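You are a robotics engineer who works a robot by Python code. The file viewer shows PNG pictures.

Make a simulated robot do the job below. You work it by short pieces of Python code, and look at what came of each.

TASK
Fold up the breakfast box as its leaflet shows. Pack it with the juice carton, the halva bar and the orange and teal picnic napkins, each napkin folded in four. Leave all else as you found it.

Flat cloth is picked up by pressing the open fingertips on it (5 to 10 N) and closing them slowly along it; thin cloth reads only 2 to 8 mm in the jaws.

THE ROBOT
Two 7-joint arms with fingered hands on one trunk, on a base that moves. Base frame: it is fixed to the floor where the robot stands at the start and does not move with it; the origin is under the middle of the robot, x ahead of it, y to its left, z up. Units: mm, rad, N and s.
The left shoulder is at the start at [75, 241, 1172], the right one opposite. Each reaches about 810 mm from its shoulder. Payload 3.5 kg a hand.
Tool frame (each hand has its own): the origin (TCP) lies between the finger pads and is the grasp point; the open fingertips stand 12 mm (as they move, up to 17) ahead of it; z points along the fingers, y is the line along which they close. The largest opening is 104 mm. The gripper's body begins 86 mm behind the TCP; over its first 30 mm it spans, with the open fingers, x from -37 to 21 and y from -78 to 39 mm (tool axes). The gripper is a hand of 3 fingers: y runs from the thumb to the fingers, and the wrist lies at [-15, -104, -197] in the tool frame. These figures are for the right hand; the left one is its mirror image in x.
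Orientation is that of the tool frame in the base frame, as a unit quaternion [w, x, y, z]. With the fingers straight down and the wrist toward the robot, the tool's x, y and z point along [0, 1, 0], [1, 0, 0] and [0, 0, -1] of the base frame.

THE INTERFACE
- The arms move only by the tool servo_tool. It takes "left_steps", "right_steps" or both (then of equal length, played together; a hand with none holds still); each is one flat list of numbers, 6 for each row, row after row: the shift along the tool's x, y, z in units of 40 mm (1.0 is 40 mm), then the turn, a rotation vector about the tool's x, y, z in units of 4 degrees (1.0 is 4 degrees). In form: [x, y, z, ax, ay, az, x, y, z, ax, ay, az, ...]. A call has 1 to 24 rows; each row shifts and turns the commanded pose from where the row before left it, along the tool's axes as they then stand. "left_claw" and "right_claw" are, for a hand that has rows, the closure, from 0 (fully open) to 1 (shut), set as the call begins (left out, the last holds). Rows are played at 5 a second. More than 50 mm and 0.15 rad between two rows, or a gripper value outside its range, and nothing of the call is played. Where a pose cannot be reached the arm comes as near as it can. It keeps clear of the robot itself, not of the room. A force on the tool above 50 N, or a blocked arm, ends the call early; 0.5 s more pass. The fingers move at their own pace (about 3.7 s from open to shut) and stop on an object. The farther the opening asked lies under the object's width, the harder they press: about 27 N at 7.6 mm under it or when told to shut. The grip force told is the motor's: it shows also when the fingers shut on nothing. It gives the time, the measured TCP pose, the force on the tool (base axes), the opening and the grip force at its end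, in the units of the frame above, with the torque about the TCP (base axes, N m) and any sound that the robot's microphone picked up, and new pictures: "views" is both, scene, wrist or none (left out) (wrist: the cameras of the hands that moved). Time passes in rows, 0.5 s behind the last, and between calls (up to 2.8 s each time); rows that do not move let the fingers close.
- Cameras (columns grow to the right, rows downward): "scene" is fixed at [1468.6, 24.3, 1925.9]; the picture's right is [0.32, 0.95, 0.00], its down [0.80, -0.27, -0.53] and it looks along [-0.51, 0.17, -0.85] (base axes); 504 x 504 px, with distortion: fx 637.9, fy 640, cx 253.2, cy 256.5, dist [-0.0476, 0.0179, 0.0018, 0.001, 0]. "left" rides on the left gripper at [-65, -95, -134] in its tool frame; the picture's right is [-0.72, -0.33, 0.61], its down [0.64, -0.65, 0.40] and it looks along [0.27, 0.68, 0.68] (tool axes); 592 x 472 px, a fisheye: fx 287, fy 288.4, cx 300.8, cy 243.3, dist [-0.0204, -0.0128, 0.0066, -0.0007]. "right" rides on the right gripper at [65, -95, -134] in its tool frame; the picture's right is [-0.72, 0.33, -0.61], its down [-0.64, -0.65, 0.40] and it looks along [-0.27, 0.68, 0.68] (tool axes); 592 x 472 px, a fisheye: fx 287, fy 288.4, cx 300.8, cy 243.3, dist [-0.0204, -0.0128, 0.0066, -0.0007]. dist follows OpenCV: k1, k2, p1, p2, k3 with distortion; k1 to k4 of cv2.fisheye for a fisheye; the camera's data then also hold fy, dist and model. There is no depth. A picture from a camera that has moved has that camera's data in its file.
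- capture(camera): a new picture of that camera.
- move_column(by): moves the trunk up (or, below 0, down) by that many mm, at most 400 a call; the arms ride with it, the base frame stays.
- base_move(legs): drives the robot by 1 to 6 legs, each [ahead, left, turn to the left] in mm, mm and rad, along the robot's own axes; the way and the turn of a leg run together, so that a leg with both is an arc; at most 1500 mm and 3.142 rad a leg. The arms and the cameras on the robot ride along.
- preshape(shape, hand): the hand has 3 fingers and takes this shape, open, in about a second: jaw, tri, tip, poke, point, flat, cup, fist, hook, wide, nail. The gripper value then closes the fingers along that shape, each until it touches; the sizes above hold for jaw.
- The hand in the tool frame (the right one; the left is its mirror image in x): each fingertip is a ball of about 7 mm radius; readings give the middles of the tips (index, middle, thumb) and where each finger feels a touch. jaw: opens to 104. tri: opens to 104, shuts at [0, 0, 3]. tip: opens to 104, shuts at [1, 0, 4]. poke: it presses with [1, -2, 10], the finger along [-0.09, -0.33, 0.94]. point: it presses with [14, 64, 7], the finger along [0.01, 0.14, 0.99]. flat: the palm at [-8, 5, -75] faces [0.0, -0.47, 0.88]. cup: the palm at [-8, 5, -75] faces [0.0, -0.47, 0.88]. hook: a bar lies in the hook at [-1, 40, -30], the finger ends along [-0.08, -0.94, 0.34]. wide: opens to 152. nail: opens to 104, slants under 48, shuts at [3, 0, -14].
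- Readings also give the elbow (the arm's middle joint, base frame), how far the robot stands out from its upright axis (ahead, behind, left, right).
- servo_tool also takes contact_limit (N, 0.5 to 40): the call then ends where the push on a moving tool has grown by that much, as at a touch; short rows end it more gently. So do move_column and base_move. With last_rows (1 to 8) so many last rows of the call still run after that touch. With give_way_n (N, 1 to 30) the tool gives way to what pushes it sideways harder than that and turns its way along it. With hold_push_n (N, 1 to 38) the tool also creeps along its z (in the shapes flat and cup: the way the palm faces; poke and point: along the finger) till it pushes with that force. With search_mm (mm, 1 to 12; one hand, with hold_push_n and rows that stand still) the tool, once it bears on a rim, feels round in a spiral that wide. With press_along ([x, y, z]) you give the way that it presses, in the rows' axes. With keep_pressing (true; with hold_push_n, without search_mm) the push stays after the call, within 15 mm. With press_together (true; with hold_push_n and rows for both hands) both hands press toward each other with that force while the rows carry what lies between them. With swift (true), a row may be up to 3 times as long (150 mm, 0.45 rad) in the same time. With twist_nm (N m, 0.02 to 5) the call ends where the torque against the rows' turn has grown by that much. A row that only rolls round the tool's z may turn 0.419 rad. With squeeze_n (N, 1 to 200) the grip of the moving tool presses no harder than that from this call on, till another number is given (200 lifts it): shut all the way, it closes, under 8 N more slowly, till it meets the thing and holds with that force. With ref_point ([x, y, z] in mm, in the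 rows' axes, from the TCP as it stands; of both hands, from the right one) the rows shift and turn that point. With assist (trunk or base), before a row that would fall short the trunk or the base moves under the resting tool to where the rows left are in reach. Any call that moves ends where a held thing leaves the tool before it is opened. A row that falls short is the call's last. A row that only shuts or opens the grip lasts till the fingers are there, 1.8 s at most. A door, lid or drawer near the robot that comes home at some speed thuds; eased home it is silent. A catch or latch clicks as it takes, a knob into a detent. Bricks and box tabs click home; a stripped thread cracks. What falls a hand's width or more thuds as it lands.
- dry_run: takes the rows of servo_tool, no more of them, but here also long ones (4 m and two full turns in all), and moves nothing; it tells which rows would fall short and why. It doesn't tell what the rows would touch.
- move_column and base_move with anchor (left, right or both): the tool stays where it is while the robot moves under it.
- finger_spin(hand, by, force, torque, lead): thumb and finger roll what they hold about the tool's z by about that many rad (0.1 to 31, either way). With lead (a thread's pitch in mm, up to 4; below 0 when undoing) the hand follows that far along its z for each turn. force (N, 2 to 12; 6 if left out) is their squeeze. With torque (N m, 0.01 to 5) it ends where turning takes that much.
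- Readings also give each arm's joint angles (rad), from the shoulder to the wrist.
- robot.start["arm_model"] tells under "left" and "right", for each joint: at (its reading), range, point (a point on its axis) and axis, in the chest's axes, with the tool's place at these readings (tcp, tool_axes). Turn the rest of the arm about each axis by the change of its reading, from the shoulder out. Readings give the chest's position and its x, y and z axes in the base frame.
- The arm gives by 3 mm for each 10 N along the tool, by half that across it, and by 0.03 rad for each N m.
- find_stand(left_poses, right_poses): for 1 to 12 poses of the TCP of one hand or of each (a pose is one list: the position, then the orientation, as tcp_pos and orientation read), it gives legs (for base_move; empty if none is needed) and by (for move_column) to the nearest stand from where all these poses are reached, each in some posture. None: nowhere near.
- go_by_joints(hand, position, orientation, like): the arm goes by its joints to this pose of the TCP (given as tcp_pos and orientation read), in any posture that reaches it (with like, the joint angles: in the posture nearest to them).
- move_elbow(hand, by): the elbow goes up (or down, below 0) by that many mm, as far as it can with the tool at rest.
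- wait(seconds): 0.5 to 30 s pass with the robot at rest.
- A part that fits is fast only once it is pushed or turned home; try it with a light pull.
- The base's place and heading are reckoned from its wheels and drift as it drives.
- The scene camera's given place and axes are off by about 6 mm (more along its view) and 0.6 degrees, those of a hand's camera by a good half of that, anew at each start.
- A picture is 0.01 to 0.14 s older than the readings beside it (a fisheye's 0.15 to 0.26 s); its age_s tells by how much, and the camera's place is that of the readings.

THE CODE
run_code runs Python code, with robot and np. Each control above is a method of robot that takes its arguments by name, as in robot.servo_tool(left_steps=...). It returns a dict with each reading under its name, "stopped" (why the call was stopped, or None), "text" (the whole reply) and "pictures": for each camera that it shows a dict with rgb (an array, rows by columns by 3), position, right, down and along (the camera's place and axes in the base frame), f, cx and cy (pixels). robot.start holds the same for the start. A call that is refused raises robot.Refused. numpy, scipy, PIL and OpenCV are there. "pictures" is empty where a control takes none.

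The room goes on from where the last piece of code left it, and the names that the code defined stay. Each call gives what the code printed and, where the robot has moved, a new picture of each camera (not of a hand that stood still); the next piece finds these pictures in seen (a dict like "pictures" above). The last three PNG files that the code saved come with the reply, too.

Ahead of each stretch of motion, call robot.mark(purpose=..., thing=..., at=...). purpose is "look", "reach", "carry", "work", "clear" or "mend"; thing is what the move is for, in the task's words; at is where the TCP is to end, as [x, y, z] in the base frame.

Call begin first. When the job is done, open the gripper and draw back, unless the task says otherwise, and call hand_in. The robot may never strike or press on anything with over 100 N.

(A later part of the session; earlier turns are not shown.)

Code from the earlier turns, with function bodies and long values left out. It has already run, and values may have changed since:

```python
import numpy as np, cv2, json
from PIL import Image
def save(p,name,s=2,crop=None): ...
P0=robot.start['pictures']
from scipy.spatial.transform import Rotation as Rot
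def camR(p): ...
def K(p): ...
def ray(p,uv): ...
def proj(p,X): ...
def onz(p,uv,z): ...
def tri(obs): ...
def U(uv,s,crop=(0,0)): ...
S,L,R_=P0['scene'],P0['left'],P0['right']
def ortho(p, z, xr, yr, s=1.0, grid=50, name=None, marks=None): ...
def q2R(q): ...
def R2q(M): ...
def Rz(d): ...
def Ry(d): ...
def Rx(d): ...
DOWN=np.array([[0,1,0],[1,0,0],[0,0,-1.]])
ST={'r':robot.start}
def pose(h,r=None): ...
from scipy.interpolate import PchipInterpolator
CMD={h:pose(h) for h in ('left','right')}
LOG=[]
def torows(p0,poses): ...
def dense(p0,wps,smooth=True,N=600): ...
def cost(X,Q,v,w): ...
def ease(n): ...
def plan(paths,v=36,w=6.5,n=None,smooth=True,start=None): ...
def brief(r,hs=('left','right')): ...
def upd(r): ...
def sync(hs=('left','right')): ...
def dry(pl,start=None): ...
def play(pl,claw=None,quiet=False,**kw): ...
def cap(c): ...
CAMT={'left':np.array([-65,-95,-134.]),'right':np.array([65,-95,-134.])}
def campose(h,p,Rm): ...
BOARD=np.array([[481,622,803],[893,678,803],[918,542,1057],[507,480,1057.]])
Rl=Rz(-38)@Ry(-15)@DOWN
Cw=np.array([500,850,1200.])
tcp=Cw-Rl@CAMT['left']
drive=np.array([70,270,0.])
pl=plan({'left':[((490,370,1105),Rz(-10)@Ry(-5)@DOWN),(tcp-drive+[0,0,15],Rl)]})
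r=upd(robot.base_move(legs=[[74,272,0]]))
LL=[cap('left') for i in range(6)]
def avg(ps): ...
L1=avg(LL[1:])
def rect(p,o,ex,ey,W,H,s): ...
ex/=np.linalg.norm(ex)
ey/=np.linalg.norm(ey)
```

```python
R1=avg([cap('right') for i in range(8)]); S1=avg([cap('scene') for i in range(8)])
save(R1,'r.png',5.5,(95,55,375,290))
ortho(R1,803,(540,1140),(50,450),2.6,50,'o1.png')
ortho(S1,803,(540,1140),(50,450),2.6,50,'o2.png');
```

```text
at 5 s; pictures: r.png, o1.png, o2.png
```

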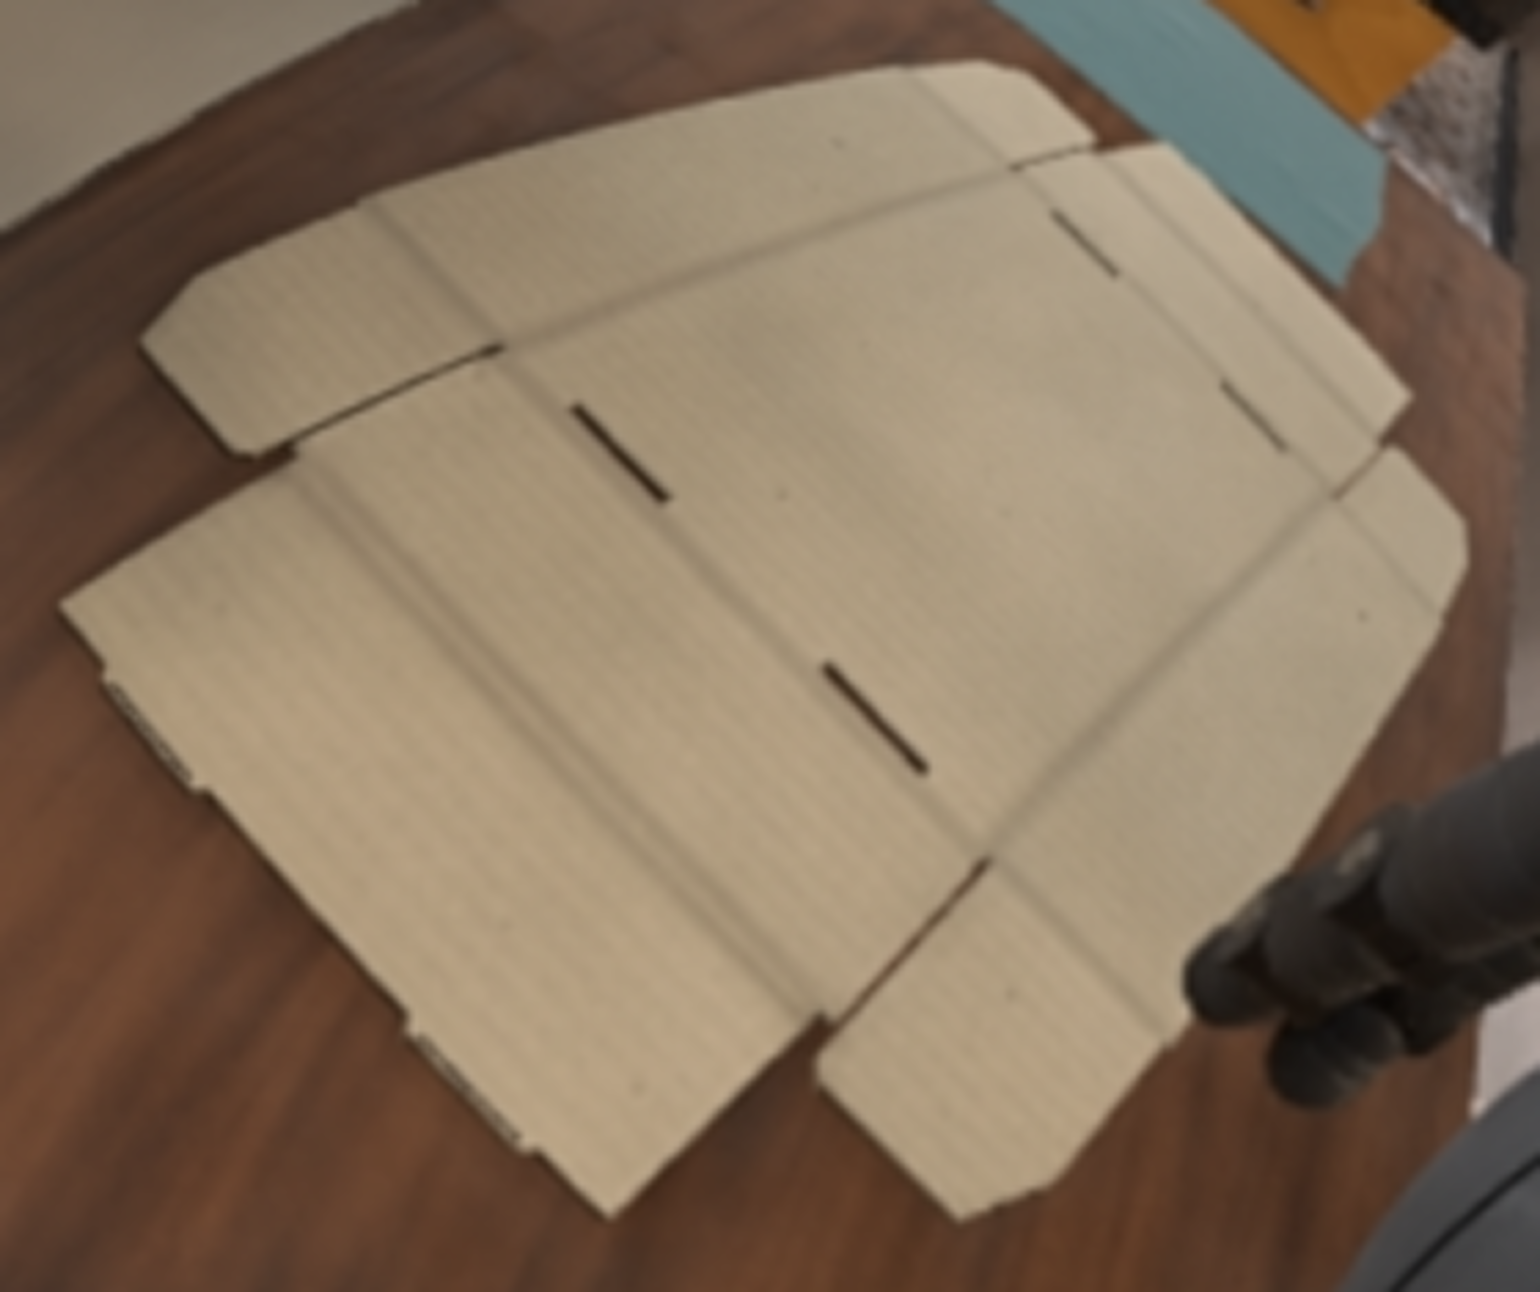

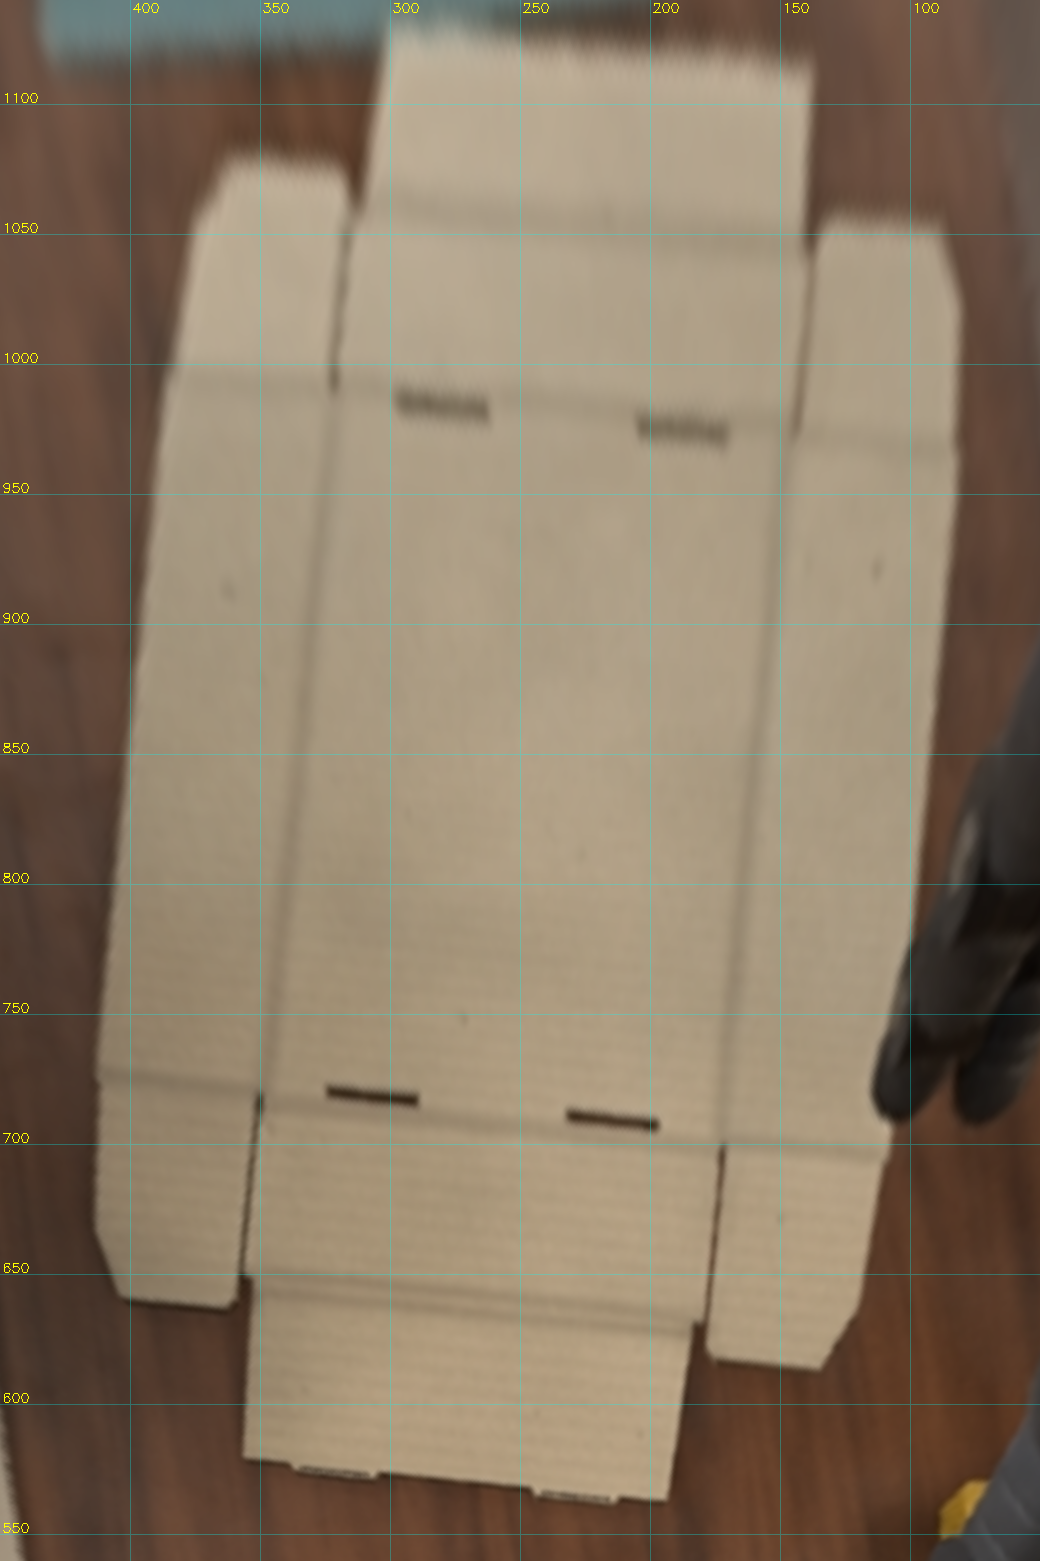

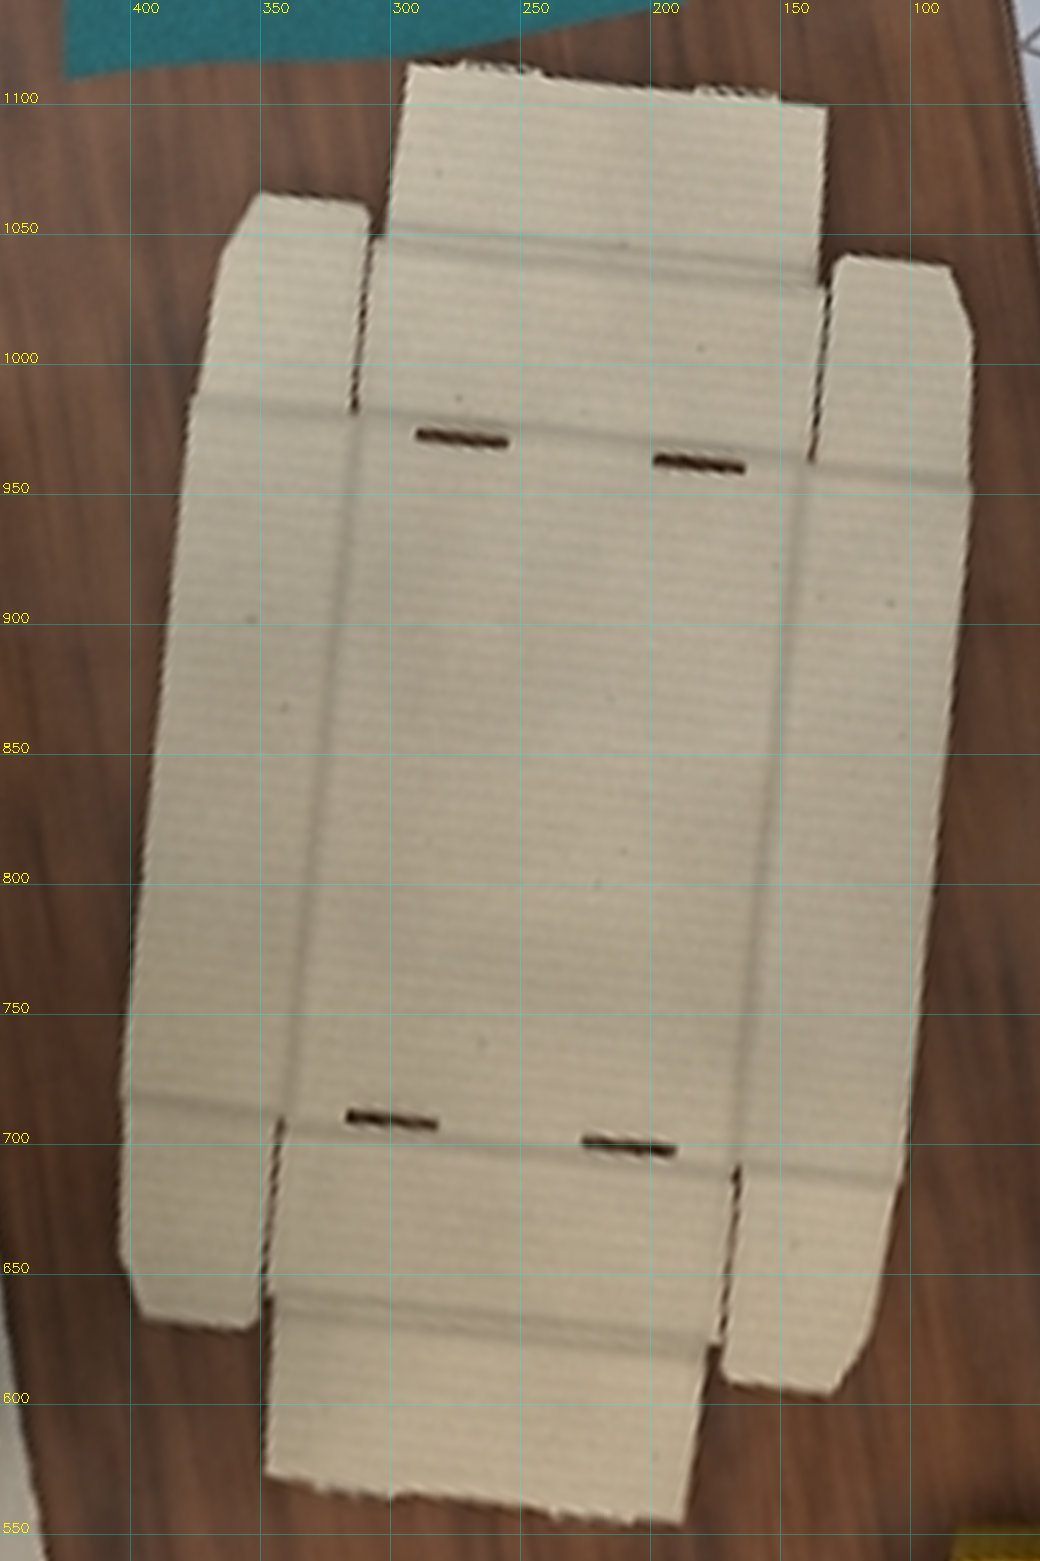

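```python
from scipy.optimize import least_squares
AM=robot.start['arm_model']
def fk(h,q,r=None,chest=None):
    m=AM[h]; r=r or ST['r']
    cp,ca=(np.array(r['chest position']),np.array(r['chest axes']).T) if chest is None else chest
    Rm=np.eye(3); t=np.zeros(3); pts=[]
    for i in range(7):
        a=np.array(m['axis'][i]); a=a/np.linalg.norm(a); o=np.array(m['point'][i])
        pts.append(Rm@o+t)
        Q=Rot.from_rotvec(a*(q[i]-m['at'][i])).as_matrix()
        t=Rm@(o-Q@o)+t; Rm=Rm@Q
    p=Rm@np.array(m['tcp'])+t; T=Rm@np.array(m['tool_axes']).T
    return cp+ca@p,ca@T,np.array([cp+ca@x for x in pts])
for h in('left','right'):
    p,T,J=fk(h,ST['r'][h+'_joint angles']); print(h,p,pose(h)[0],J[3],J[5],J[1])
def ik(h,p,Rm,q0=None,chest=None,elb=None):
    m=AM[h]; lo,hi=np.array(m['range']).T; q0=np.clip(np.array(ST['r'][h+'_joint angles'] if q0 is None else q0),lo+1e-3,hi-1e-3)
    def f(q):
        a,T,J=fk(h,q,chest=chest)
        e=np.r_[a-p,200*Rot.from_matrix(Rm.T@T).as_rotvec(),1.0*(q-q0)]
        return e if elb is None else np.r_[e,0.02*(J[3]-elb)]
    s=least_squares(f,q0,bounds=(lo,hi)); a,T,J=fk(h,s.x,chest=chest)
    return s.x,np.linalg.norm(a-p),np.degrees(Rot.from_matrix(Rm.T@T).magnitude()),J
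for x in (800,850,900,950,1000):
    for pit in (0,30):
        r=robot.find_stand(right_poses=[[x,100,815]+R2q(Ry(-pit)@DOWN)]); print(x,pit,r['text'])
```

```text
left [ 643.8  816.4 1109.5] [ 643.9  816.2 1109.7] [ 342.8  735.8 1186.2] [ 533.3  921.4 1273.1] [ 149.7  502.8 1172.1]
right [523.9 154.5 925.3] [524.1 154.5 925.9] [272.9  61.8 897.8] [ 420.1  139.4 1122.8] [ 150.8   21.8 1172.2]
800 0 legs: []
by: -200.0
800 30 legs: []
by: -100.0
850 0 legs: [[0.0, 0.0, 0.524]]
by: -100.0
850 30 legs: []
by: -200.0
900 0 legs: [[0.0, 0.0, 0.524]]
by: -200.0
900 30 legs: [[0.0, 0.0, 0.524]]
by: -100.0
950 0 legs: [[0.0, 0.0, 0.524]]
by: -200.0
950 30 legs: [[0.0, 0.0, 0.524]]
by: -200.0
1000 0 legs: [[75.0, -375.0, 0.0], [0.0, 0.0, 1.047]]
by: -200.0
1000 30 legs: [[0.0, 0.0, 0.524]]
by: -200.0
at 5 s; pictures: scene
```

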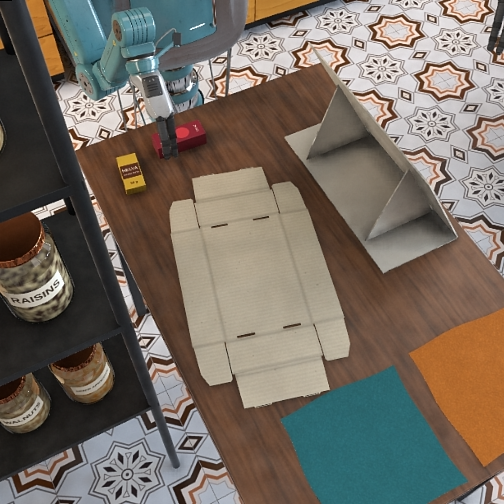

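```python
q=np.array(ST['r']['right_joint angles']); 
for e in (0.035,0.3,0.6,0.9,1.2):
    q[3]=e; _,_,J=fk('right',q); print(e,np.linalg.norm(J[5]-J[1]))
for x in (740,770,790,810,830):
    r=robot.find_stand(right_poses=[[x,60,815]+R2q(DOWN)]); print(x,r['text'].replace('\n',' '),ik('right',np.array([x,60,815.]),DOWN)[:3])
for x in (790,830,870,910):
    r=robot.dry_run(right_steps=torows(CMD['right'],[(np.array([x,60,815.]),DOWN)])); print(x,r['text'])
```

```text
0.035 580.956404594802
0.3 582.119612808429
0.6 571.1463902049724
0.9 547.3681687292349
1.2 511.3221814384989
740 legs: [] by: -100.0 (array([ 0.8,  0. , -0.2,  1.2,  0.1, -1.2,  0.1]), np.float64(0.011727086875617625), np.float64(0.00180555986904639))
770 legs: [] by: -200.0 (array([ 1. ,  0. , -0.2,  1. ,  0.1, -1.1,  0.1]), np.float64(0.017954496955899953), np.float64(0.003002689063575329))
790 legs: [] by: -200.0 (array([ 1.1,  0. , -0.2,  0.8,  0.1, -1. ,  0.1]), np.float64(0.02735670421244318), np.float64(0.004996708167121898))
810 legs: [[0.0, 0.0, 0.262]] by: -100.0 (array([ 1.2, -0. , -0.2,  0.5,  0.1, -0.9,  0.1]), np.float64(0.07111367919303208), np.float64(0.014836517962634766))
830 legs: [[0.0, 0.0, 0.524]] by: -100.0 (array([ 1.3, -0. , -0.1,  0.2,  0. , -0.7,  0.1]), np.float64(8.773658249021388), np.float64(1.9510360553505297))
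790 every row is in reach
right fingertips at the last pose, as now bent (base frame): [[848.0, 66.0, 812.0], [849.0, 49.0, 811.0], [731.0, 60.0, 813.0]]
830 right hand would fall short: row 1 (row 1: the arm is stretched; short by 15.0 mm and 0.0 rad; the last pose is in reach with the trunk moved by -150.0 mm; with assist the robot looks for a place from which the rows are in reach)
right fingertips at the last pose, as now bent (base frame): [[888.0, 66.0, 812.0], [889.0, 49.0, 811.0], [771.0, 60.0, 813.0]]
870 right hand would fall short: row 1 (row 1: the arm is stretched; short by 55.0 mm and 0.0 rad; the last pose is in reach with the trunk moved by -200.0 mm; with assist the robot looks for a place from which the rows are in reach)
right fingertips at the last pose, as now bent (base frame): [[928.0, 66.0, 812.0], [929.0, 49.0, 811.0], [811.0, 60.0, 813.0]]
910 right hand would fall short: row 1 (row 1: the arm is stretched; short by 96.0 mm and 0.0 rad; the last pose is in reach with the trunk moved by -200.0 mm; with assist the robot looks for a place from which the rows are in reach)
right fingertips at the last pose, as now bent (base frame): [[968.0, 66.0, 812.0], [969.0, 49.0, 811.0], [851.0, 60.0, 813.0]]
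at 5 s; pictures: scene
```

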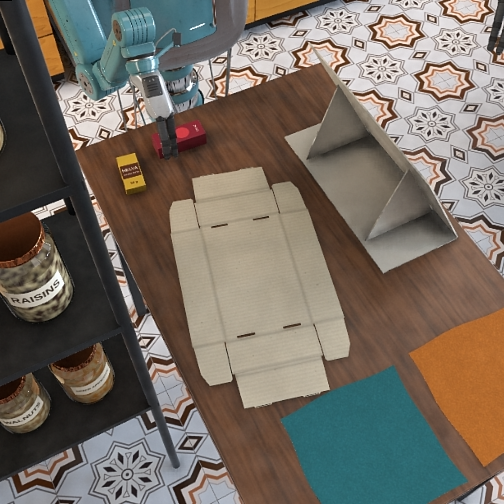

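```python
def jac(h,q,chest=None):
    p,T,_=fk(h,q,chest=chest); J=np.zeros((6,7))
    for i in range(7):
        d=np.zeros(7); d[i]=1e-5; a,B,_=fk(h,q+d,chest=chest)
        J[:3,i]=(a-p)/1e-5; J[3:,i]=200*Rot.from_matrix(B@T.T).as_rotvec()/1e-5
    return p,T,J
def follow(h,poses,q0=None,chest=None):
    q=np.array(ST['r'][h+'_joint angles'] if q0 is None else q0,float); lo,hi=np.array(AM[h]['range']).T; out=[]
    for p,Rm in poses:
        for it in range(6):
            a,T,J=jac(h,q,chest); e=np.r_[p-a,200*Rot.from_matrix(Rm@T.T).as_rotvec()]
            w=np.ones(7)
            for k in range(3):
                Jw=J*w; dq=w*(Jw.T@np.linalg.solve(Jw@Jw.T+25*np.eye(6),e))
                bad=((q+dq>hi)|(q+dq<lo))&(w>0.5)
                if not bad.any(): break
                w[bad]=0.01
            q=np.clip(q+dq*min(1,0.3/max(np.abs(dq).max(),1e-9)),lo,hi)
        a,T,Jp=fk(h,q,chest=chest); out.append((q.copy(),np.linalg.norm(a-p),Jp))
    return out
ch0=(np.array(robot.start['chest position']),np.array(robot.start['chest axes']).T)
o=follow('left',pl['left'],robot.start['left_joint angles'],ch0)
np.set_printoptions(precision=2)
print(o[-1][0],o[-1][2][3],LOG[0]['left_joint angles'],LOG[0]['left_elbow'])
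np.set_printoptions(precision=1)
save(L1,'l.png',3); save(R1,'r.png',3)
```

```text
[ 1.66  0.91 -0.32  0.48  1.3  -1.69 -1.14] [ 268.39  473.13 1187.84] [1.653, 0.909, -0.305, 0.494, 1.292, -1.689, -1.136] [268.0, 473.0, 1186.0]
at 5 s; pictures: l.png, r.png
```

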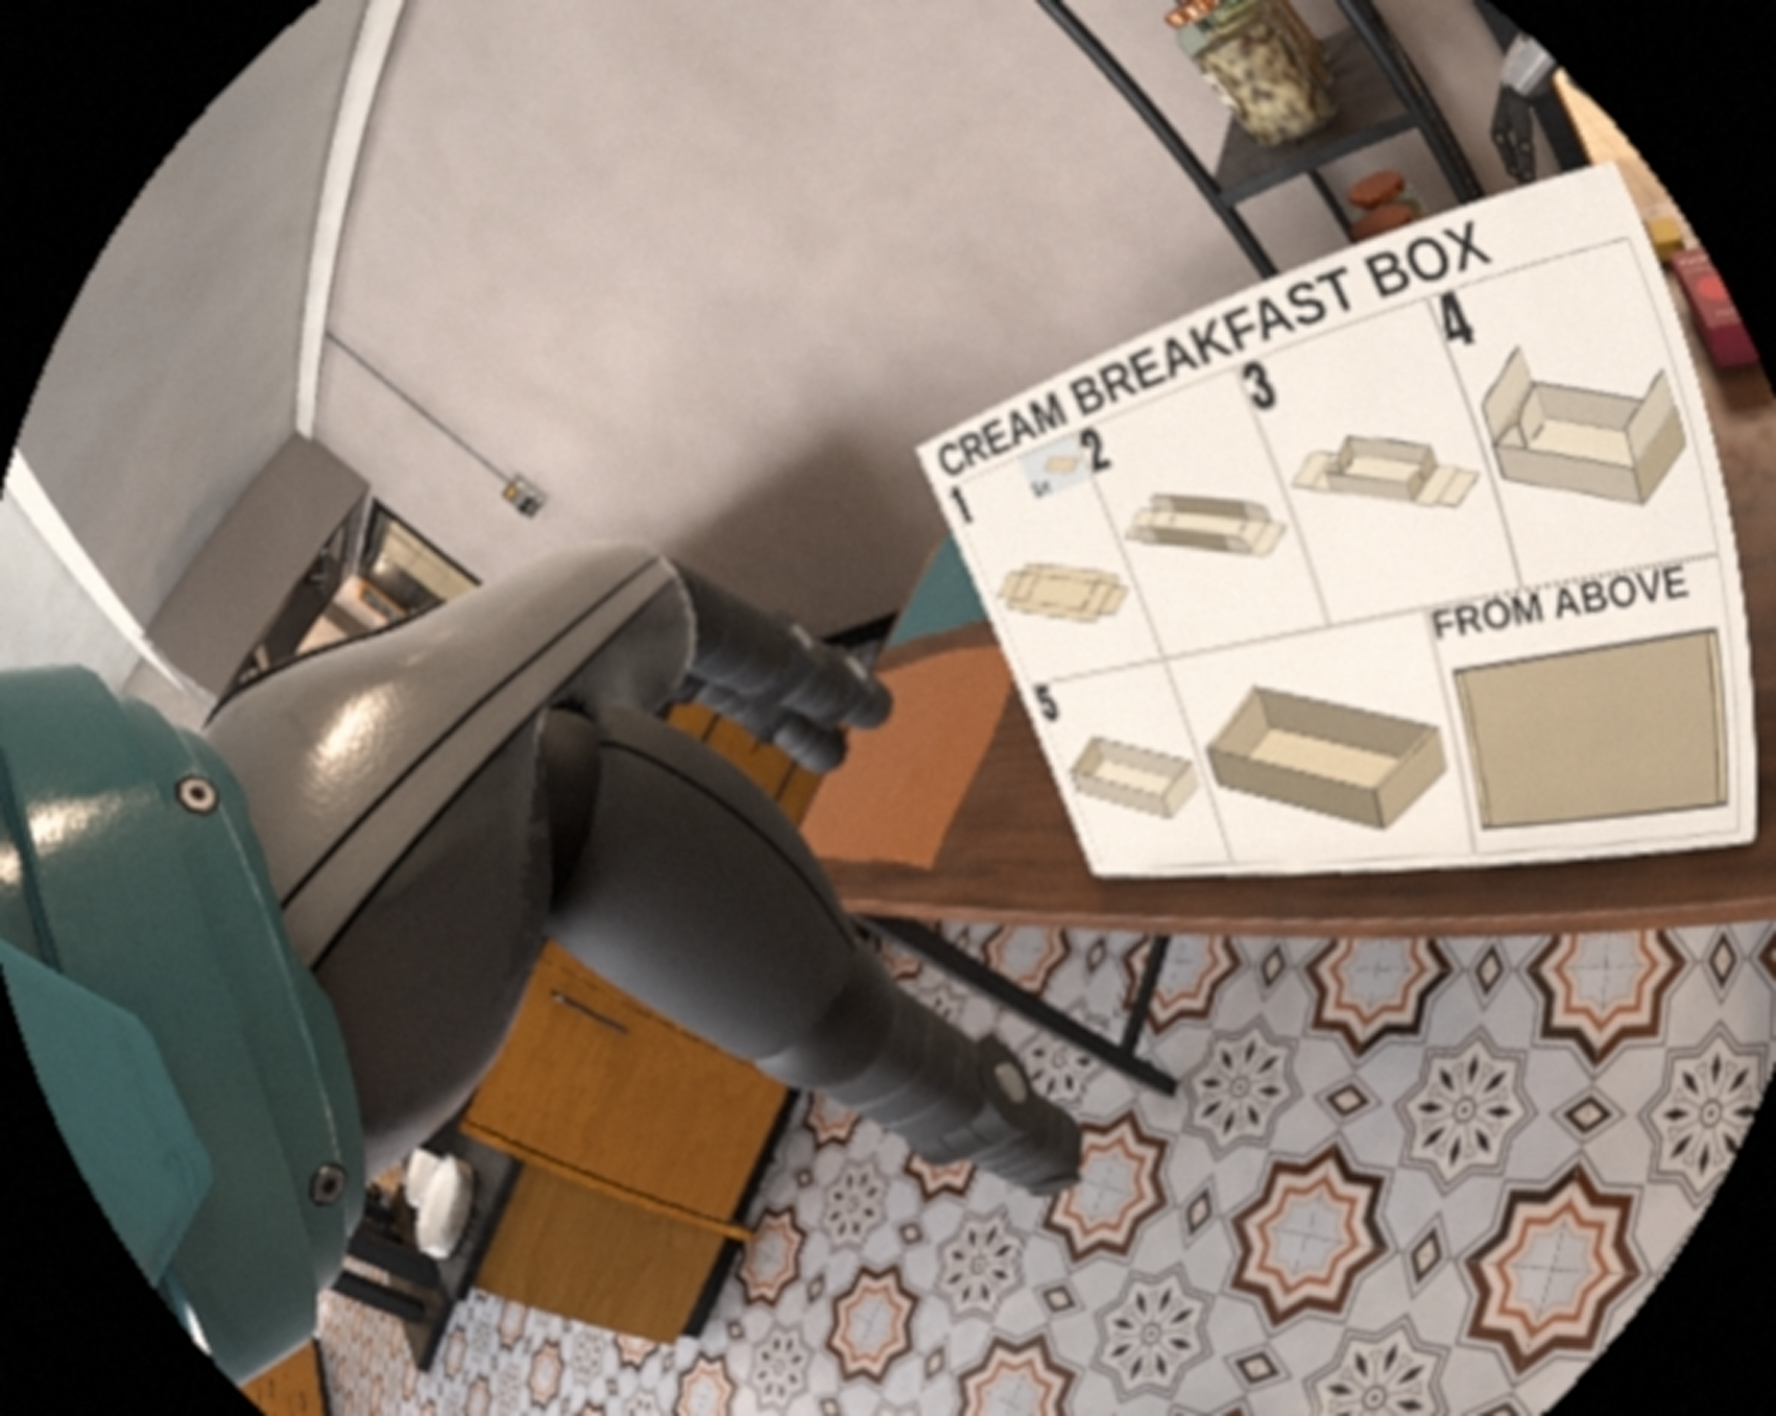

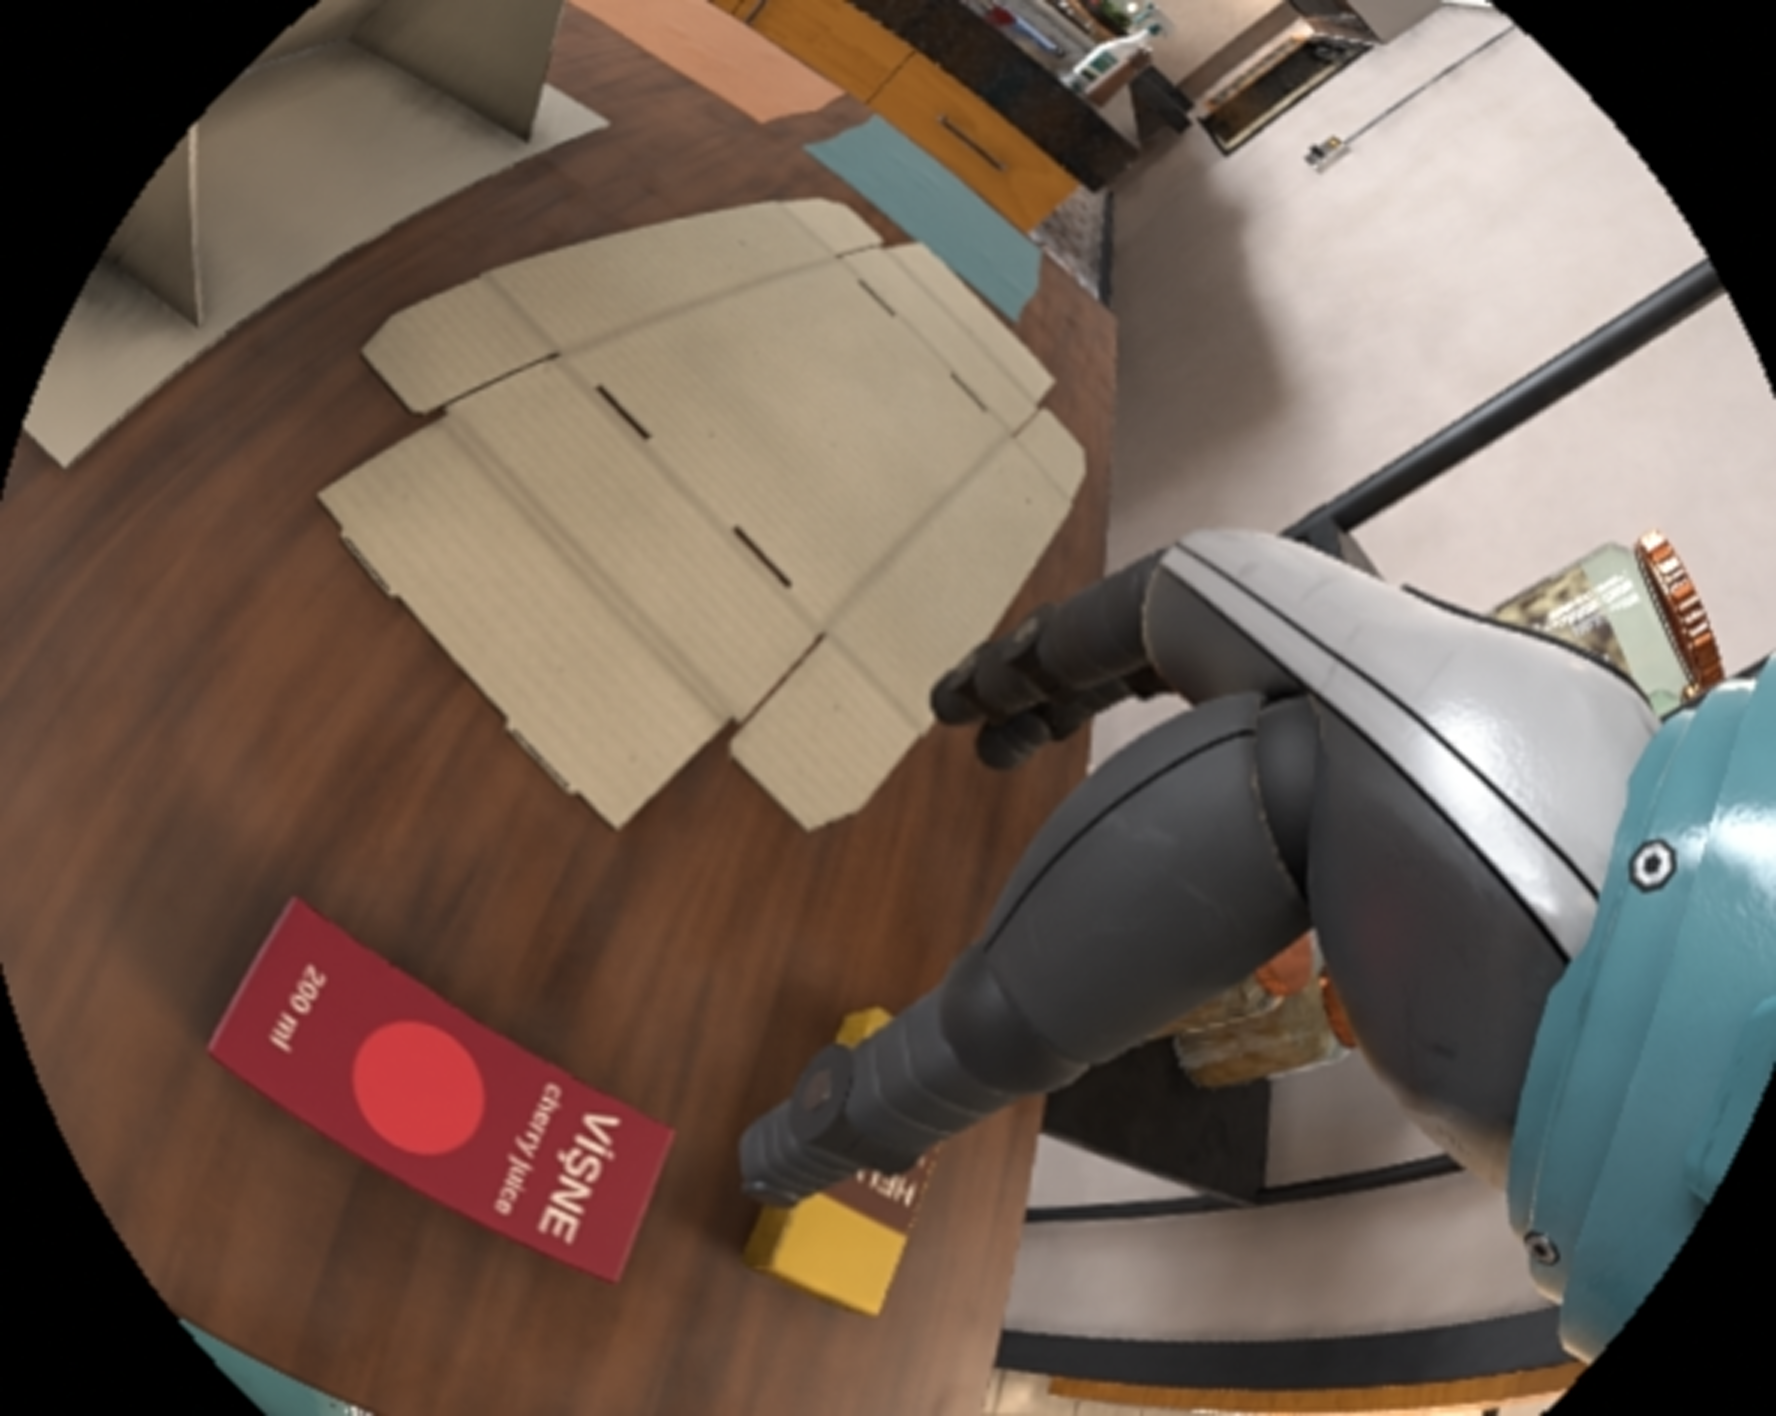

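```python
def tri_pts(a,b,c,n=14):
    a,b,c=map(np.array,(a,b,c)); return [a+(b-a)*i/n+(c-a)*j/n for i in range(n+1) for j in range(n+1-i)]
def mkobs(off=np.zeros(3)):
    st=tri_pts(BOARD[0],BOARD[1],BOARD[2],24)+tri_pts(BOARD[0],BOARD[2],BOARD[3],24)
    st+=tri_pts((590,458,803),(566,630,803),(585,508,1010.))+tri_pts((836,492,803),(812,665,803),(832,543,1010.))
    zs=np.arange(700,1700,15.)
    sh=[(684,-62,z) for z in zs]+[(940,-30,z) for z in zs]+[(684+256*t,-62+32*t,z) for t in np.linspace(0,1,18) for z in (880,900,1300)]
    return {'stand':np.array(st)+off,'shelf':np.array(sh,float)+off}
OBS=mkobs()
def segd(P,a,b):
    d=b-a; t=np.clip((P-a)@d/(d@d),0,1); return np.linalg.norm(P-a-t[:,None]*d,axis=1).min()
def caps(h,q,chest=None):
    p,T,J=fk(h,q,chest=chest); s=1 if h=='right' else -1
    W=lambda x,y,z:p+T@np.array([s*x,y,z],float)
    return {'up':(J[1],J[3],55),'fore':(J[3],J[5],46),'wr':(J[5],W(-10,-45,-125),42),'cam':(W(65,-95,-134),W(40,-100,-165),20),'hand':(W(-5,-30,-115),W(-3,35,-70),26),'fing':(W(-3,35,-70),W(0,0,0),14)}
def segseg(a,b,c,d):
    return segd(c+(d-c)*np.linspace(0,1,12)[:,None],a,b)
def check(pl,chest=None,q0=None,show=True):
    res={}; Q={}
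    for h in('left','right'):
        qq=(q0 or {}).get(h,ST['r'][h+'_joint angles'])
        if h in pl:
            o=follow(h,pl[h],qq,chest); Q[h]=[x[0] for x in o]
            best={}
            for i,(q,e,J) in enumerate(o):
                for cn,(a,b,r_) in caps(h,q,chest).items():
                    for on,Pn in OBS.items():
                        d=segd(Pn,a,b)-r_
                        if d<best.get(on,(1e9,))[0]: best[on]=(round(d),cn,i)
                    if cn in('up','fore','wr','cam'):
                        d=min(a[2],b[2])-r_-801
                        if d<best.get('table',(1e9,))[0]: best['table']=(round(d),cn,i)
            lo,hi=np.array(AM[h]['range']).T
            if show: print(h,'n',len(o),'maxerr %.1f'%max(x[1] for x in o),best,'elbow',o[-1][2][3],'q',np.round(o[-1][0],2).tolist(),'margin %.2f'%min(np.minimum(x[0]-lo,hi-x[0]).min() for x in o))
        else: Q[h]=[np.array(qq)]
    n=max(len(v) for v in Q.values()); b=(1e9,)
    for i in range(n):
        A=caps('left',Q['left'][min(i,len(Q['left'])-1)],chest); B=caps('right',Q['right'][min(i,len(Q['right'])-1)],chest)
        for an,(a1,a2,ra) in A.items():
            for bn,(b1,b2,rb) in B.items():
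                d=segseg(a1,a2,b1,b2)-ra-rb
                if d<b[0]: b=(round(d),an,bn,i)
    if show: print(' arms apart',b)
    return {h:Q[h][-1] for h in Q}
sh=np.array([28,-85,0.]); ch=(np.array(ST['r']['chest position'])+sh,np.array(ST['r']['chest axes']).T)
st={h:(CMD[h][0]+sh,CMD[h][1]) for h in CMD}
pl=plan({'left':[((640,420,1105),Rz(-20)@DOWN),((680,320,1020),Rz(-20)@DOWN),((750,300,830),Rz(-20)@DOWN)],'right':[((700,110,850),Rz(40)@DOWN)]},start=st)
check(pl,ch);
```

```text
left n 21 maxerr 0.0 {'stand': (-24, 'fore', 16), 'shelf': (312, 'hand', 20), 'table': (112, 'wr', 20)} elbow [ 417.8  493.  1003.2] q [1.05, 0.32, -0.85, 1.24, 0.63, -1.11, 0.29] margin 0.18
right n 21 maxerr 0.0 {'stand': (329, 'cam', 0), 'shelf': (62, 'fore', 20), 'table': (42, 'up', 0)} elbow [380.5 -47.2 946.7] q [0.79, -0.02, -0.29, 1.42, 0.39, -1.43, -0.34] margin 0.02
 arms apart (119, 'hand', 'hand', 20)
at 5 s; pictures: none, as the robot has not moved
```

```python
robot.mark(purpose='reach',thing='breakfast box',at=[552,35,926])
r=upd(robot.base_move(legs=[[28,-120,0]])); sync(); brief(r); print(r['robot x, y, heading'],r['chest position'])
r=upd(robot.preshape(shape='nail',hand='right')); print(r['text'])
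R2=avg([cap('right') for i in range(6)]); L2=avg([cap('left') for i in range(4)]); S2=avg([cap('scene') for i in range(4)])
save(R2,'r.png',6,(220,170,460,430))
```

```text
t=6.5 stopped=None
 left p=[ 671.5  696.4 1110.2] err=[0. 0. 0.]/0.0deg F=[0.5, -0.1, 0.0] w=103.8 g=0.0 el=[370.0, 617.0, 1186.0]
 right p=[551.   34.9 925.8] err=[0. 0. 0.]/0.0deg F=[-0.2, 0.0, 0.2] w=103.5 g=0.0 el=[300.0, -57.0, 898.0]
[103.3, 143.3, 0.003] [157.6, 142.9, 1175.3]
time_s: 7.4
left_tcp_pos: [671.5, 696.4, 1110.0]
left_orientation: [0.117, 0.891, 0.435, 0.057]
left_wrist_force: [0.3, -0.5, 0.3]
left_wrist_torque: [0.07, 0.06, 0.01]
left_width: 103.8
left_grasp_force: 0.0
left_shape: jaw
left_fingertips: [[-5.6, 58.0, 2.8], [11.0, 58.8, 4.2], [-0.1, -58.6, 2.0]]
left_joint angles: [1.656, 0.909, -0.307, 0.487, 1.29, -1.689, -1.14]
left_elbow: [371.0, 616.0, 1186.0]
right_tcp_pos: [551.2, 34.8, 925.9]
right_orientation: [-0.001, 0.707, 0.708, -0.001]
right_wrist_force: [-0.2, 0.1, 0.3]
right_wrist_torque: [-0.02, 0.0, 0.01]
right_width: 103.2
right_grasp_force: 0.2
right_shape: nail
right_fingertips: [[0.3, 57.9, 2.8], [-9.6, -4.4, -44.9], [0.2, -59.4, 1.4]]
right_joint angles: [0.485, -0.094, -0.41, 2.271, -0.227, -2.005, 0.271]
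right_elbow: [300.0, -58.0, 898.0]
trunk travel left (down, up): [-269.0, 485.0]
robot x, y, heading: [103.4, 142.8, 0.003]
stands out: [640.0, 240.0, 720.0, 300.0]
chest position: [157.7, 142.9, 1175.3]
chest axes: [[0.9882, 0.0012, -0.1533], [-0.0012, 1.0, 0.0], [0.1533, 0.0002, 0.9882]]
at 7 s; pictures: scene, right, left, r.png
```

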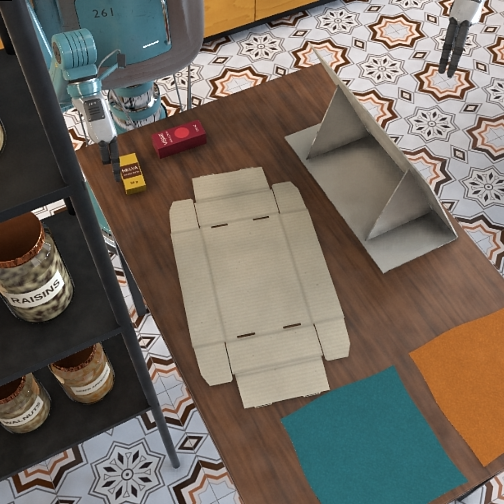

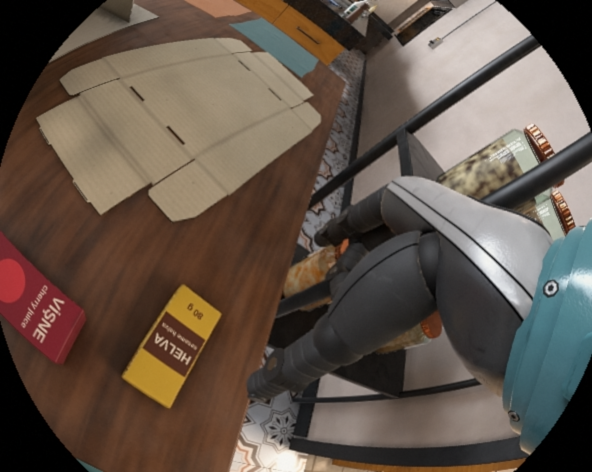

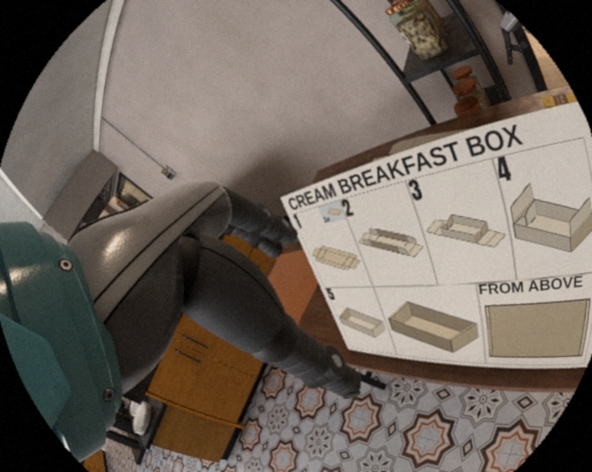

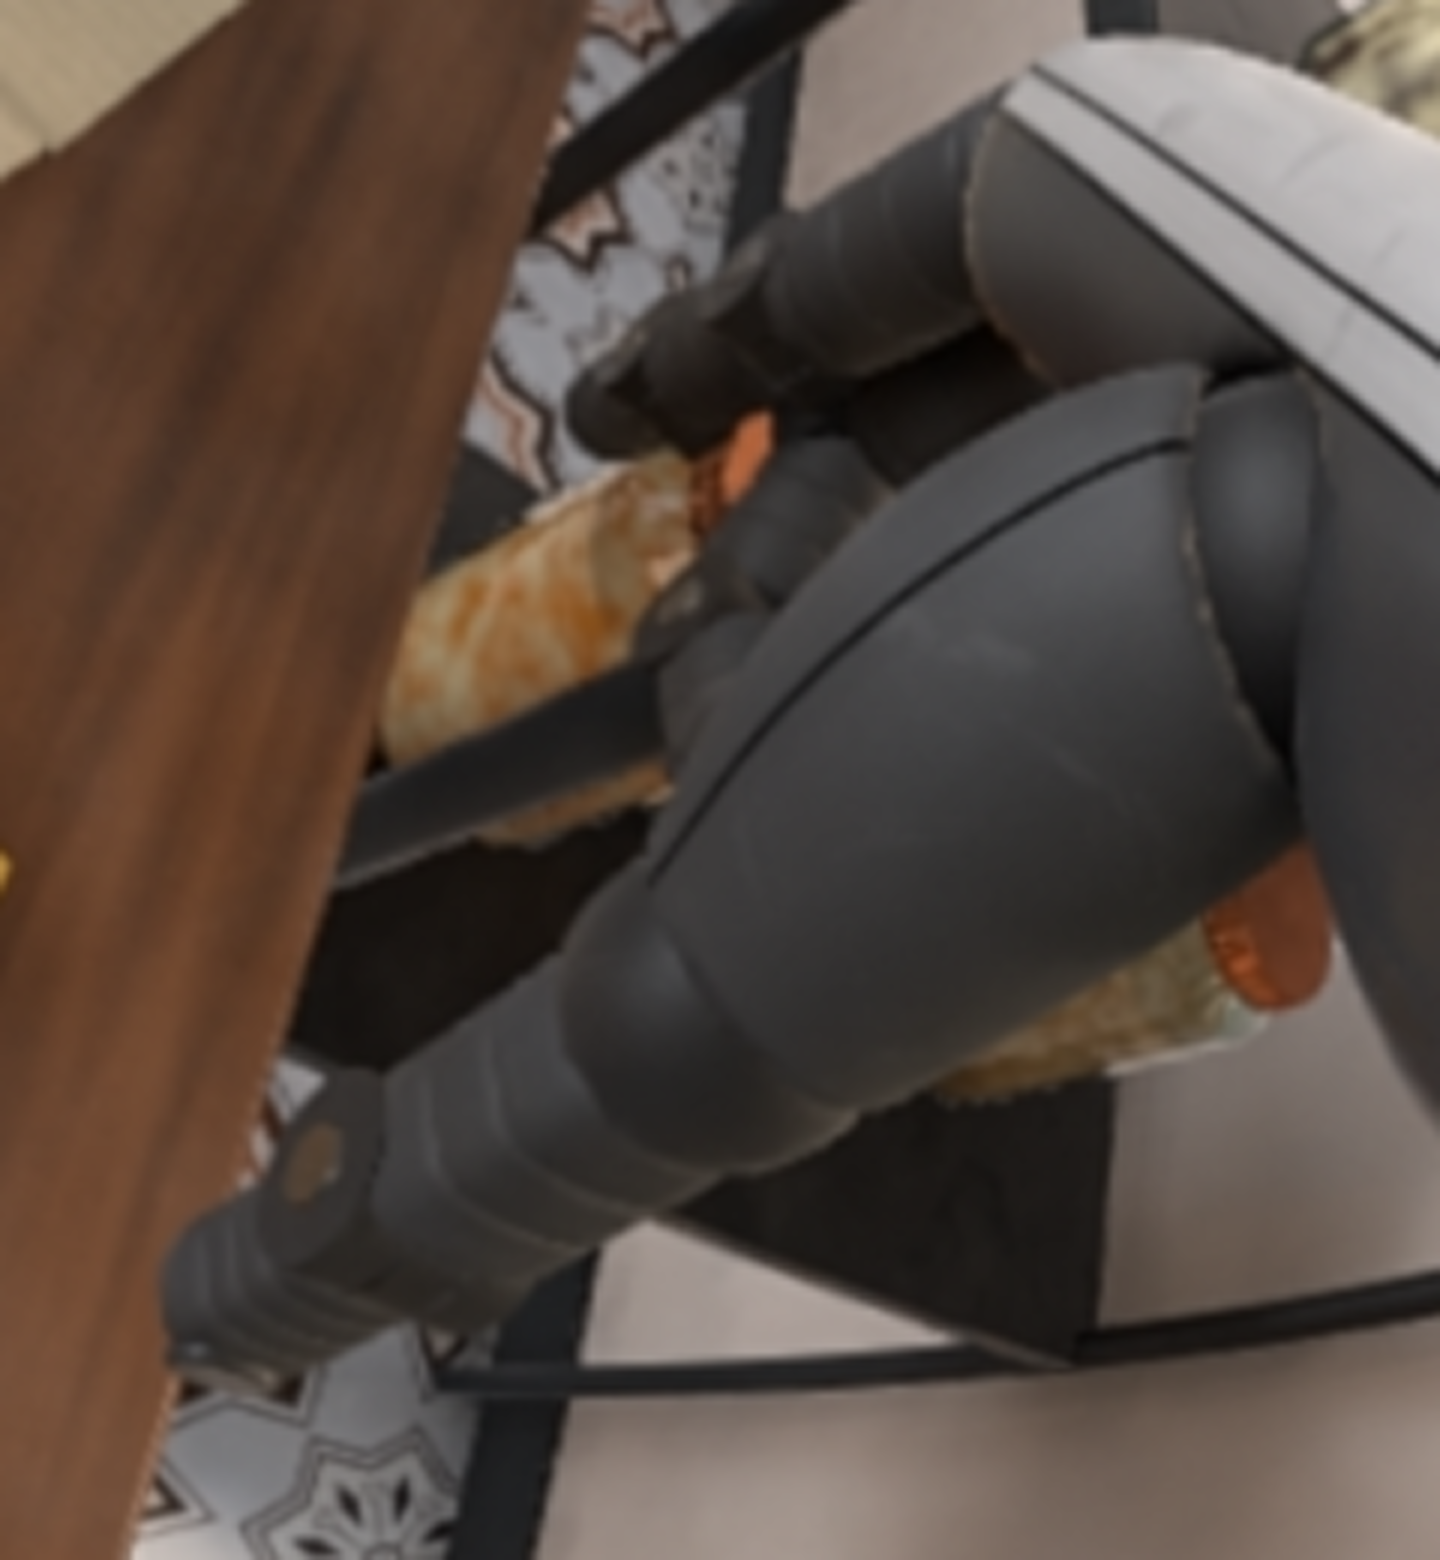

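```python
sync()
pl=plan({'left':[((640,430,1110),Rz(-25)@Ry(-5)@DOWN),((680,310,1040),Rz(-20)@DOWN),((745,280,880),Rz(-20)@DOWN)],'right':[((620,70,915),Rz(20)@DOWN),((715,105,870),Rz(45)@DOWN)]})
qq=check(pl)
pl2=plan({'left':[((750,280,812),None)],'right':[((715,105,800),Rz(45)@Ry(-15)@DOWN)]},start={h:pl[h][-1] for h in pl})
check(pl2,q0=qq); dry(pl);
```

```text
left n 19 maxerr 0.0 {'stand': (-5, 'fore', 15), 'shelf': (296, 'hand', 18), 'table': (161, 'up', 18)} elbow [ 420.7  475.5 1017.4] q [1.09, 0.38, -0.8, 1.36, 0.68, -1.23, 0.3] margin 0.27
right n 19 maxerr 0.0 {'stand': (359, 'hand', 18), 'shelf': (43, 'fore', 18), 'table': (43, 'up', 0)} elbow [402.2 -62.7 971.7] q [0.9, -0.09, -0.29, 1.28, 0.41, -1.43, -0.4] margin 0.01
 arms apart (96, 'hand', 'hand', 18)
left n 4 maxerr 0.0 {'stand': (14, 'fore', 0), 'shelf': (292, 'hand', 3), 'table': (94, 'wr', 3)} elbow [411.2 463.1 997.2] q [1.02, 0.34, -0.83, 1.21, 0.64, -1.06, 0.25] margin 0.74
right n 4 maxerr 0.0 {'stand': (352, 'hand', 3), 'shelf': (35, 'fore', 2), 'table': (66, 'wr', 3)} elbow [348.7 -76.8 922.9] q [0.66, -0.05, -0.23, 1.31, 0.56, -1.04, -0.62] margin 0.32
 arms apart (99, 'hand', 'hand', 0)
every row is in reach
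left fingertips at the last pose, as now bent (base frame): [[797.0, 255.0, 877.0], [804.0, 271.0, 876.0], [690.0, 301.0, 878.0]]
right fingertips at the last pose, as now bent (base frame): [[755.0, 148.0, 867.0], [718.0, 97.0, 915.0], [673.0, 64.0, 868.0]]
at 7 s; pictures: scene
```

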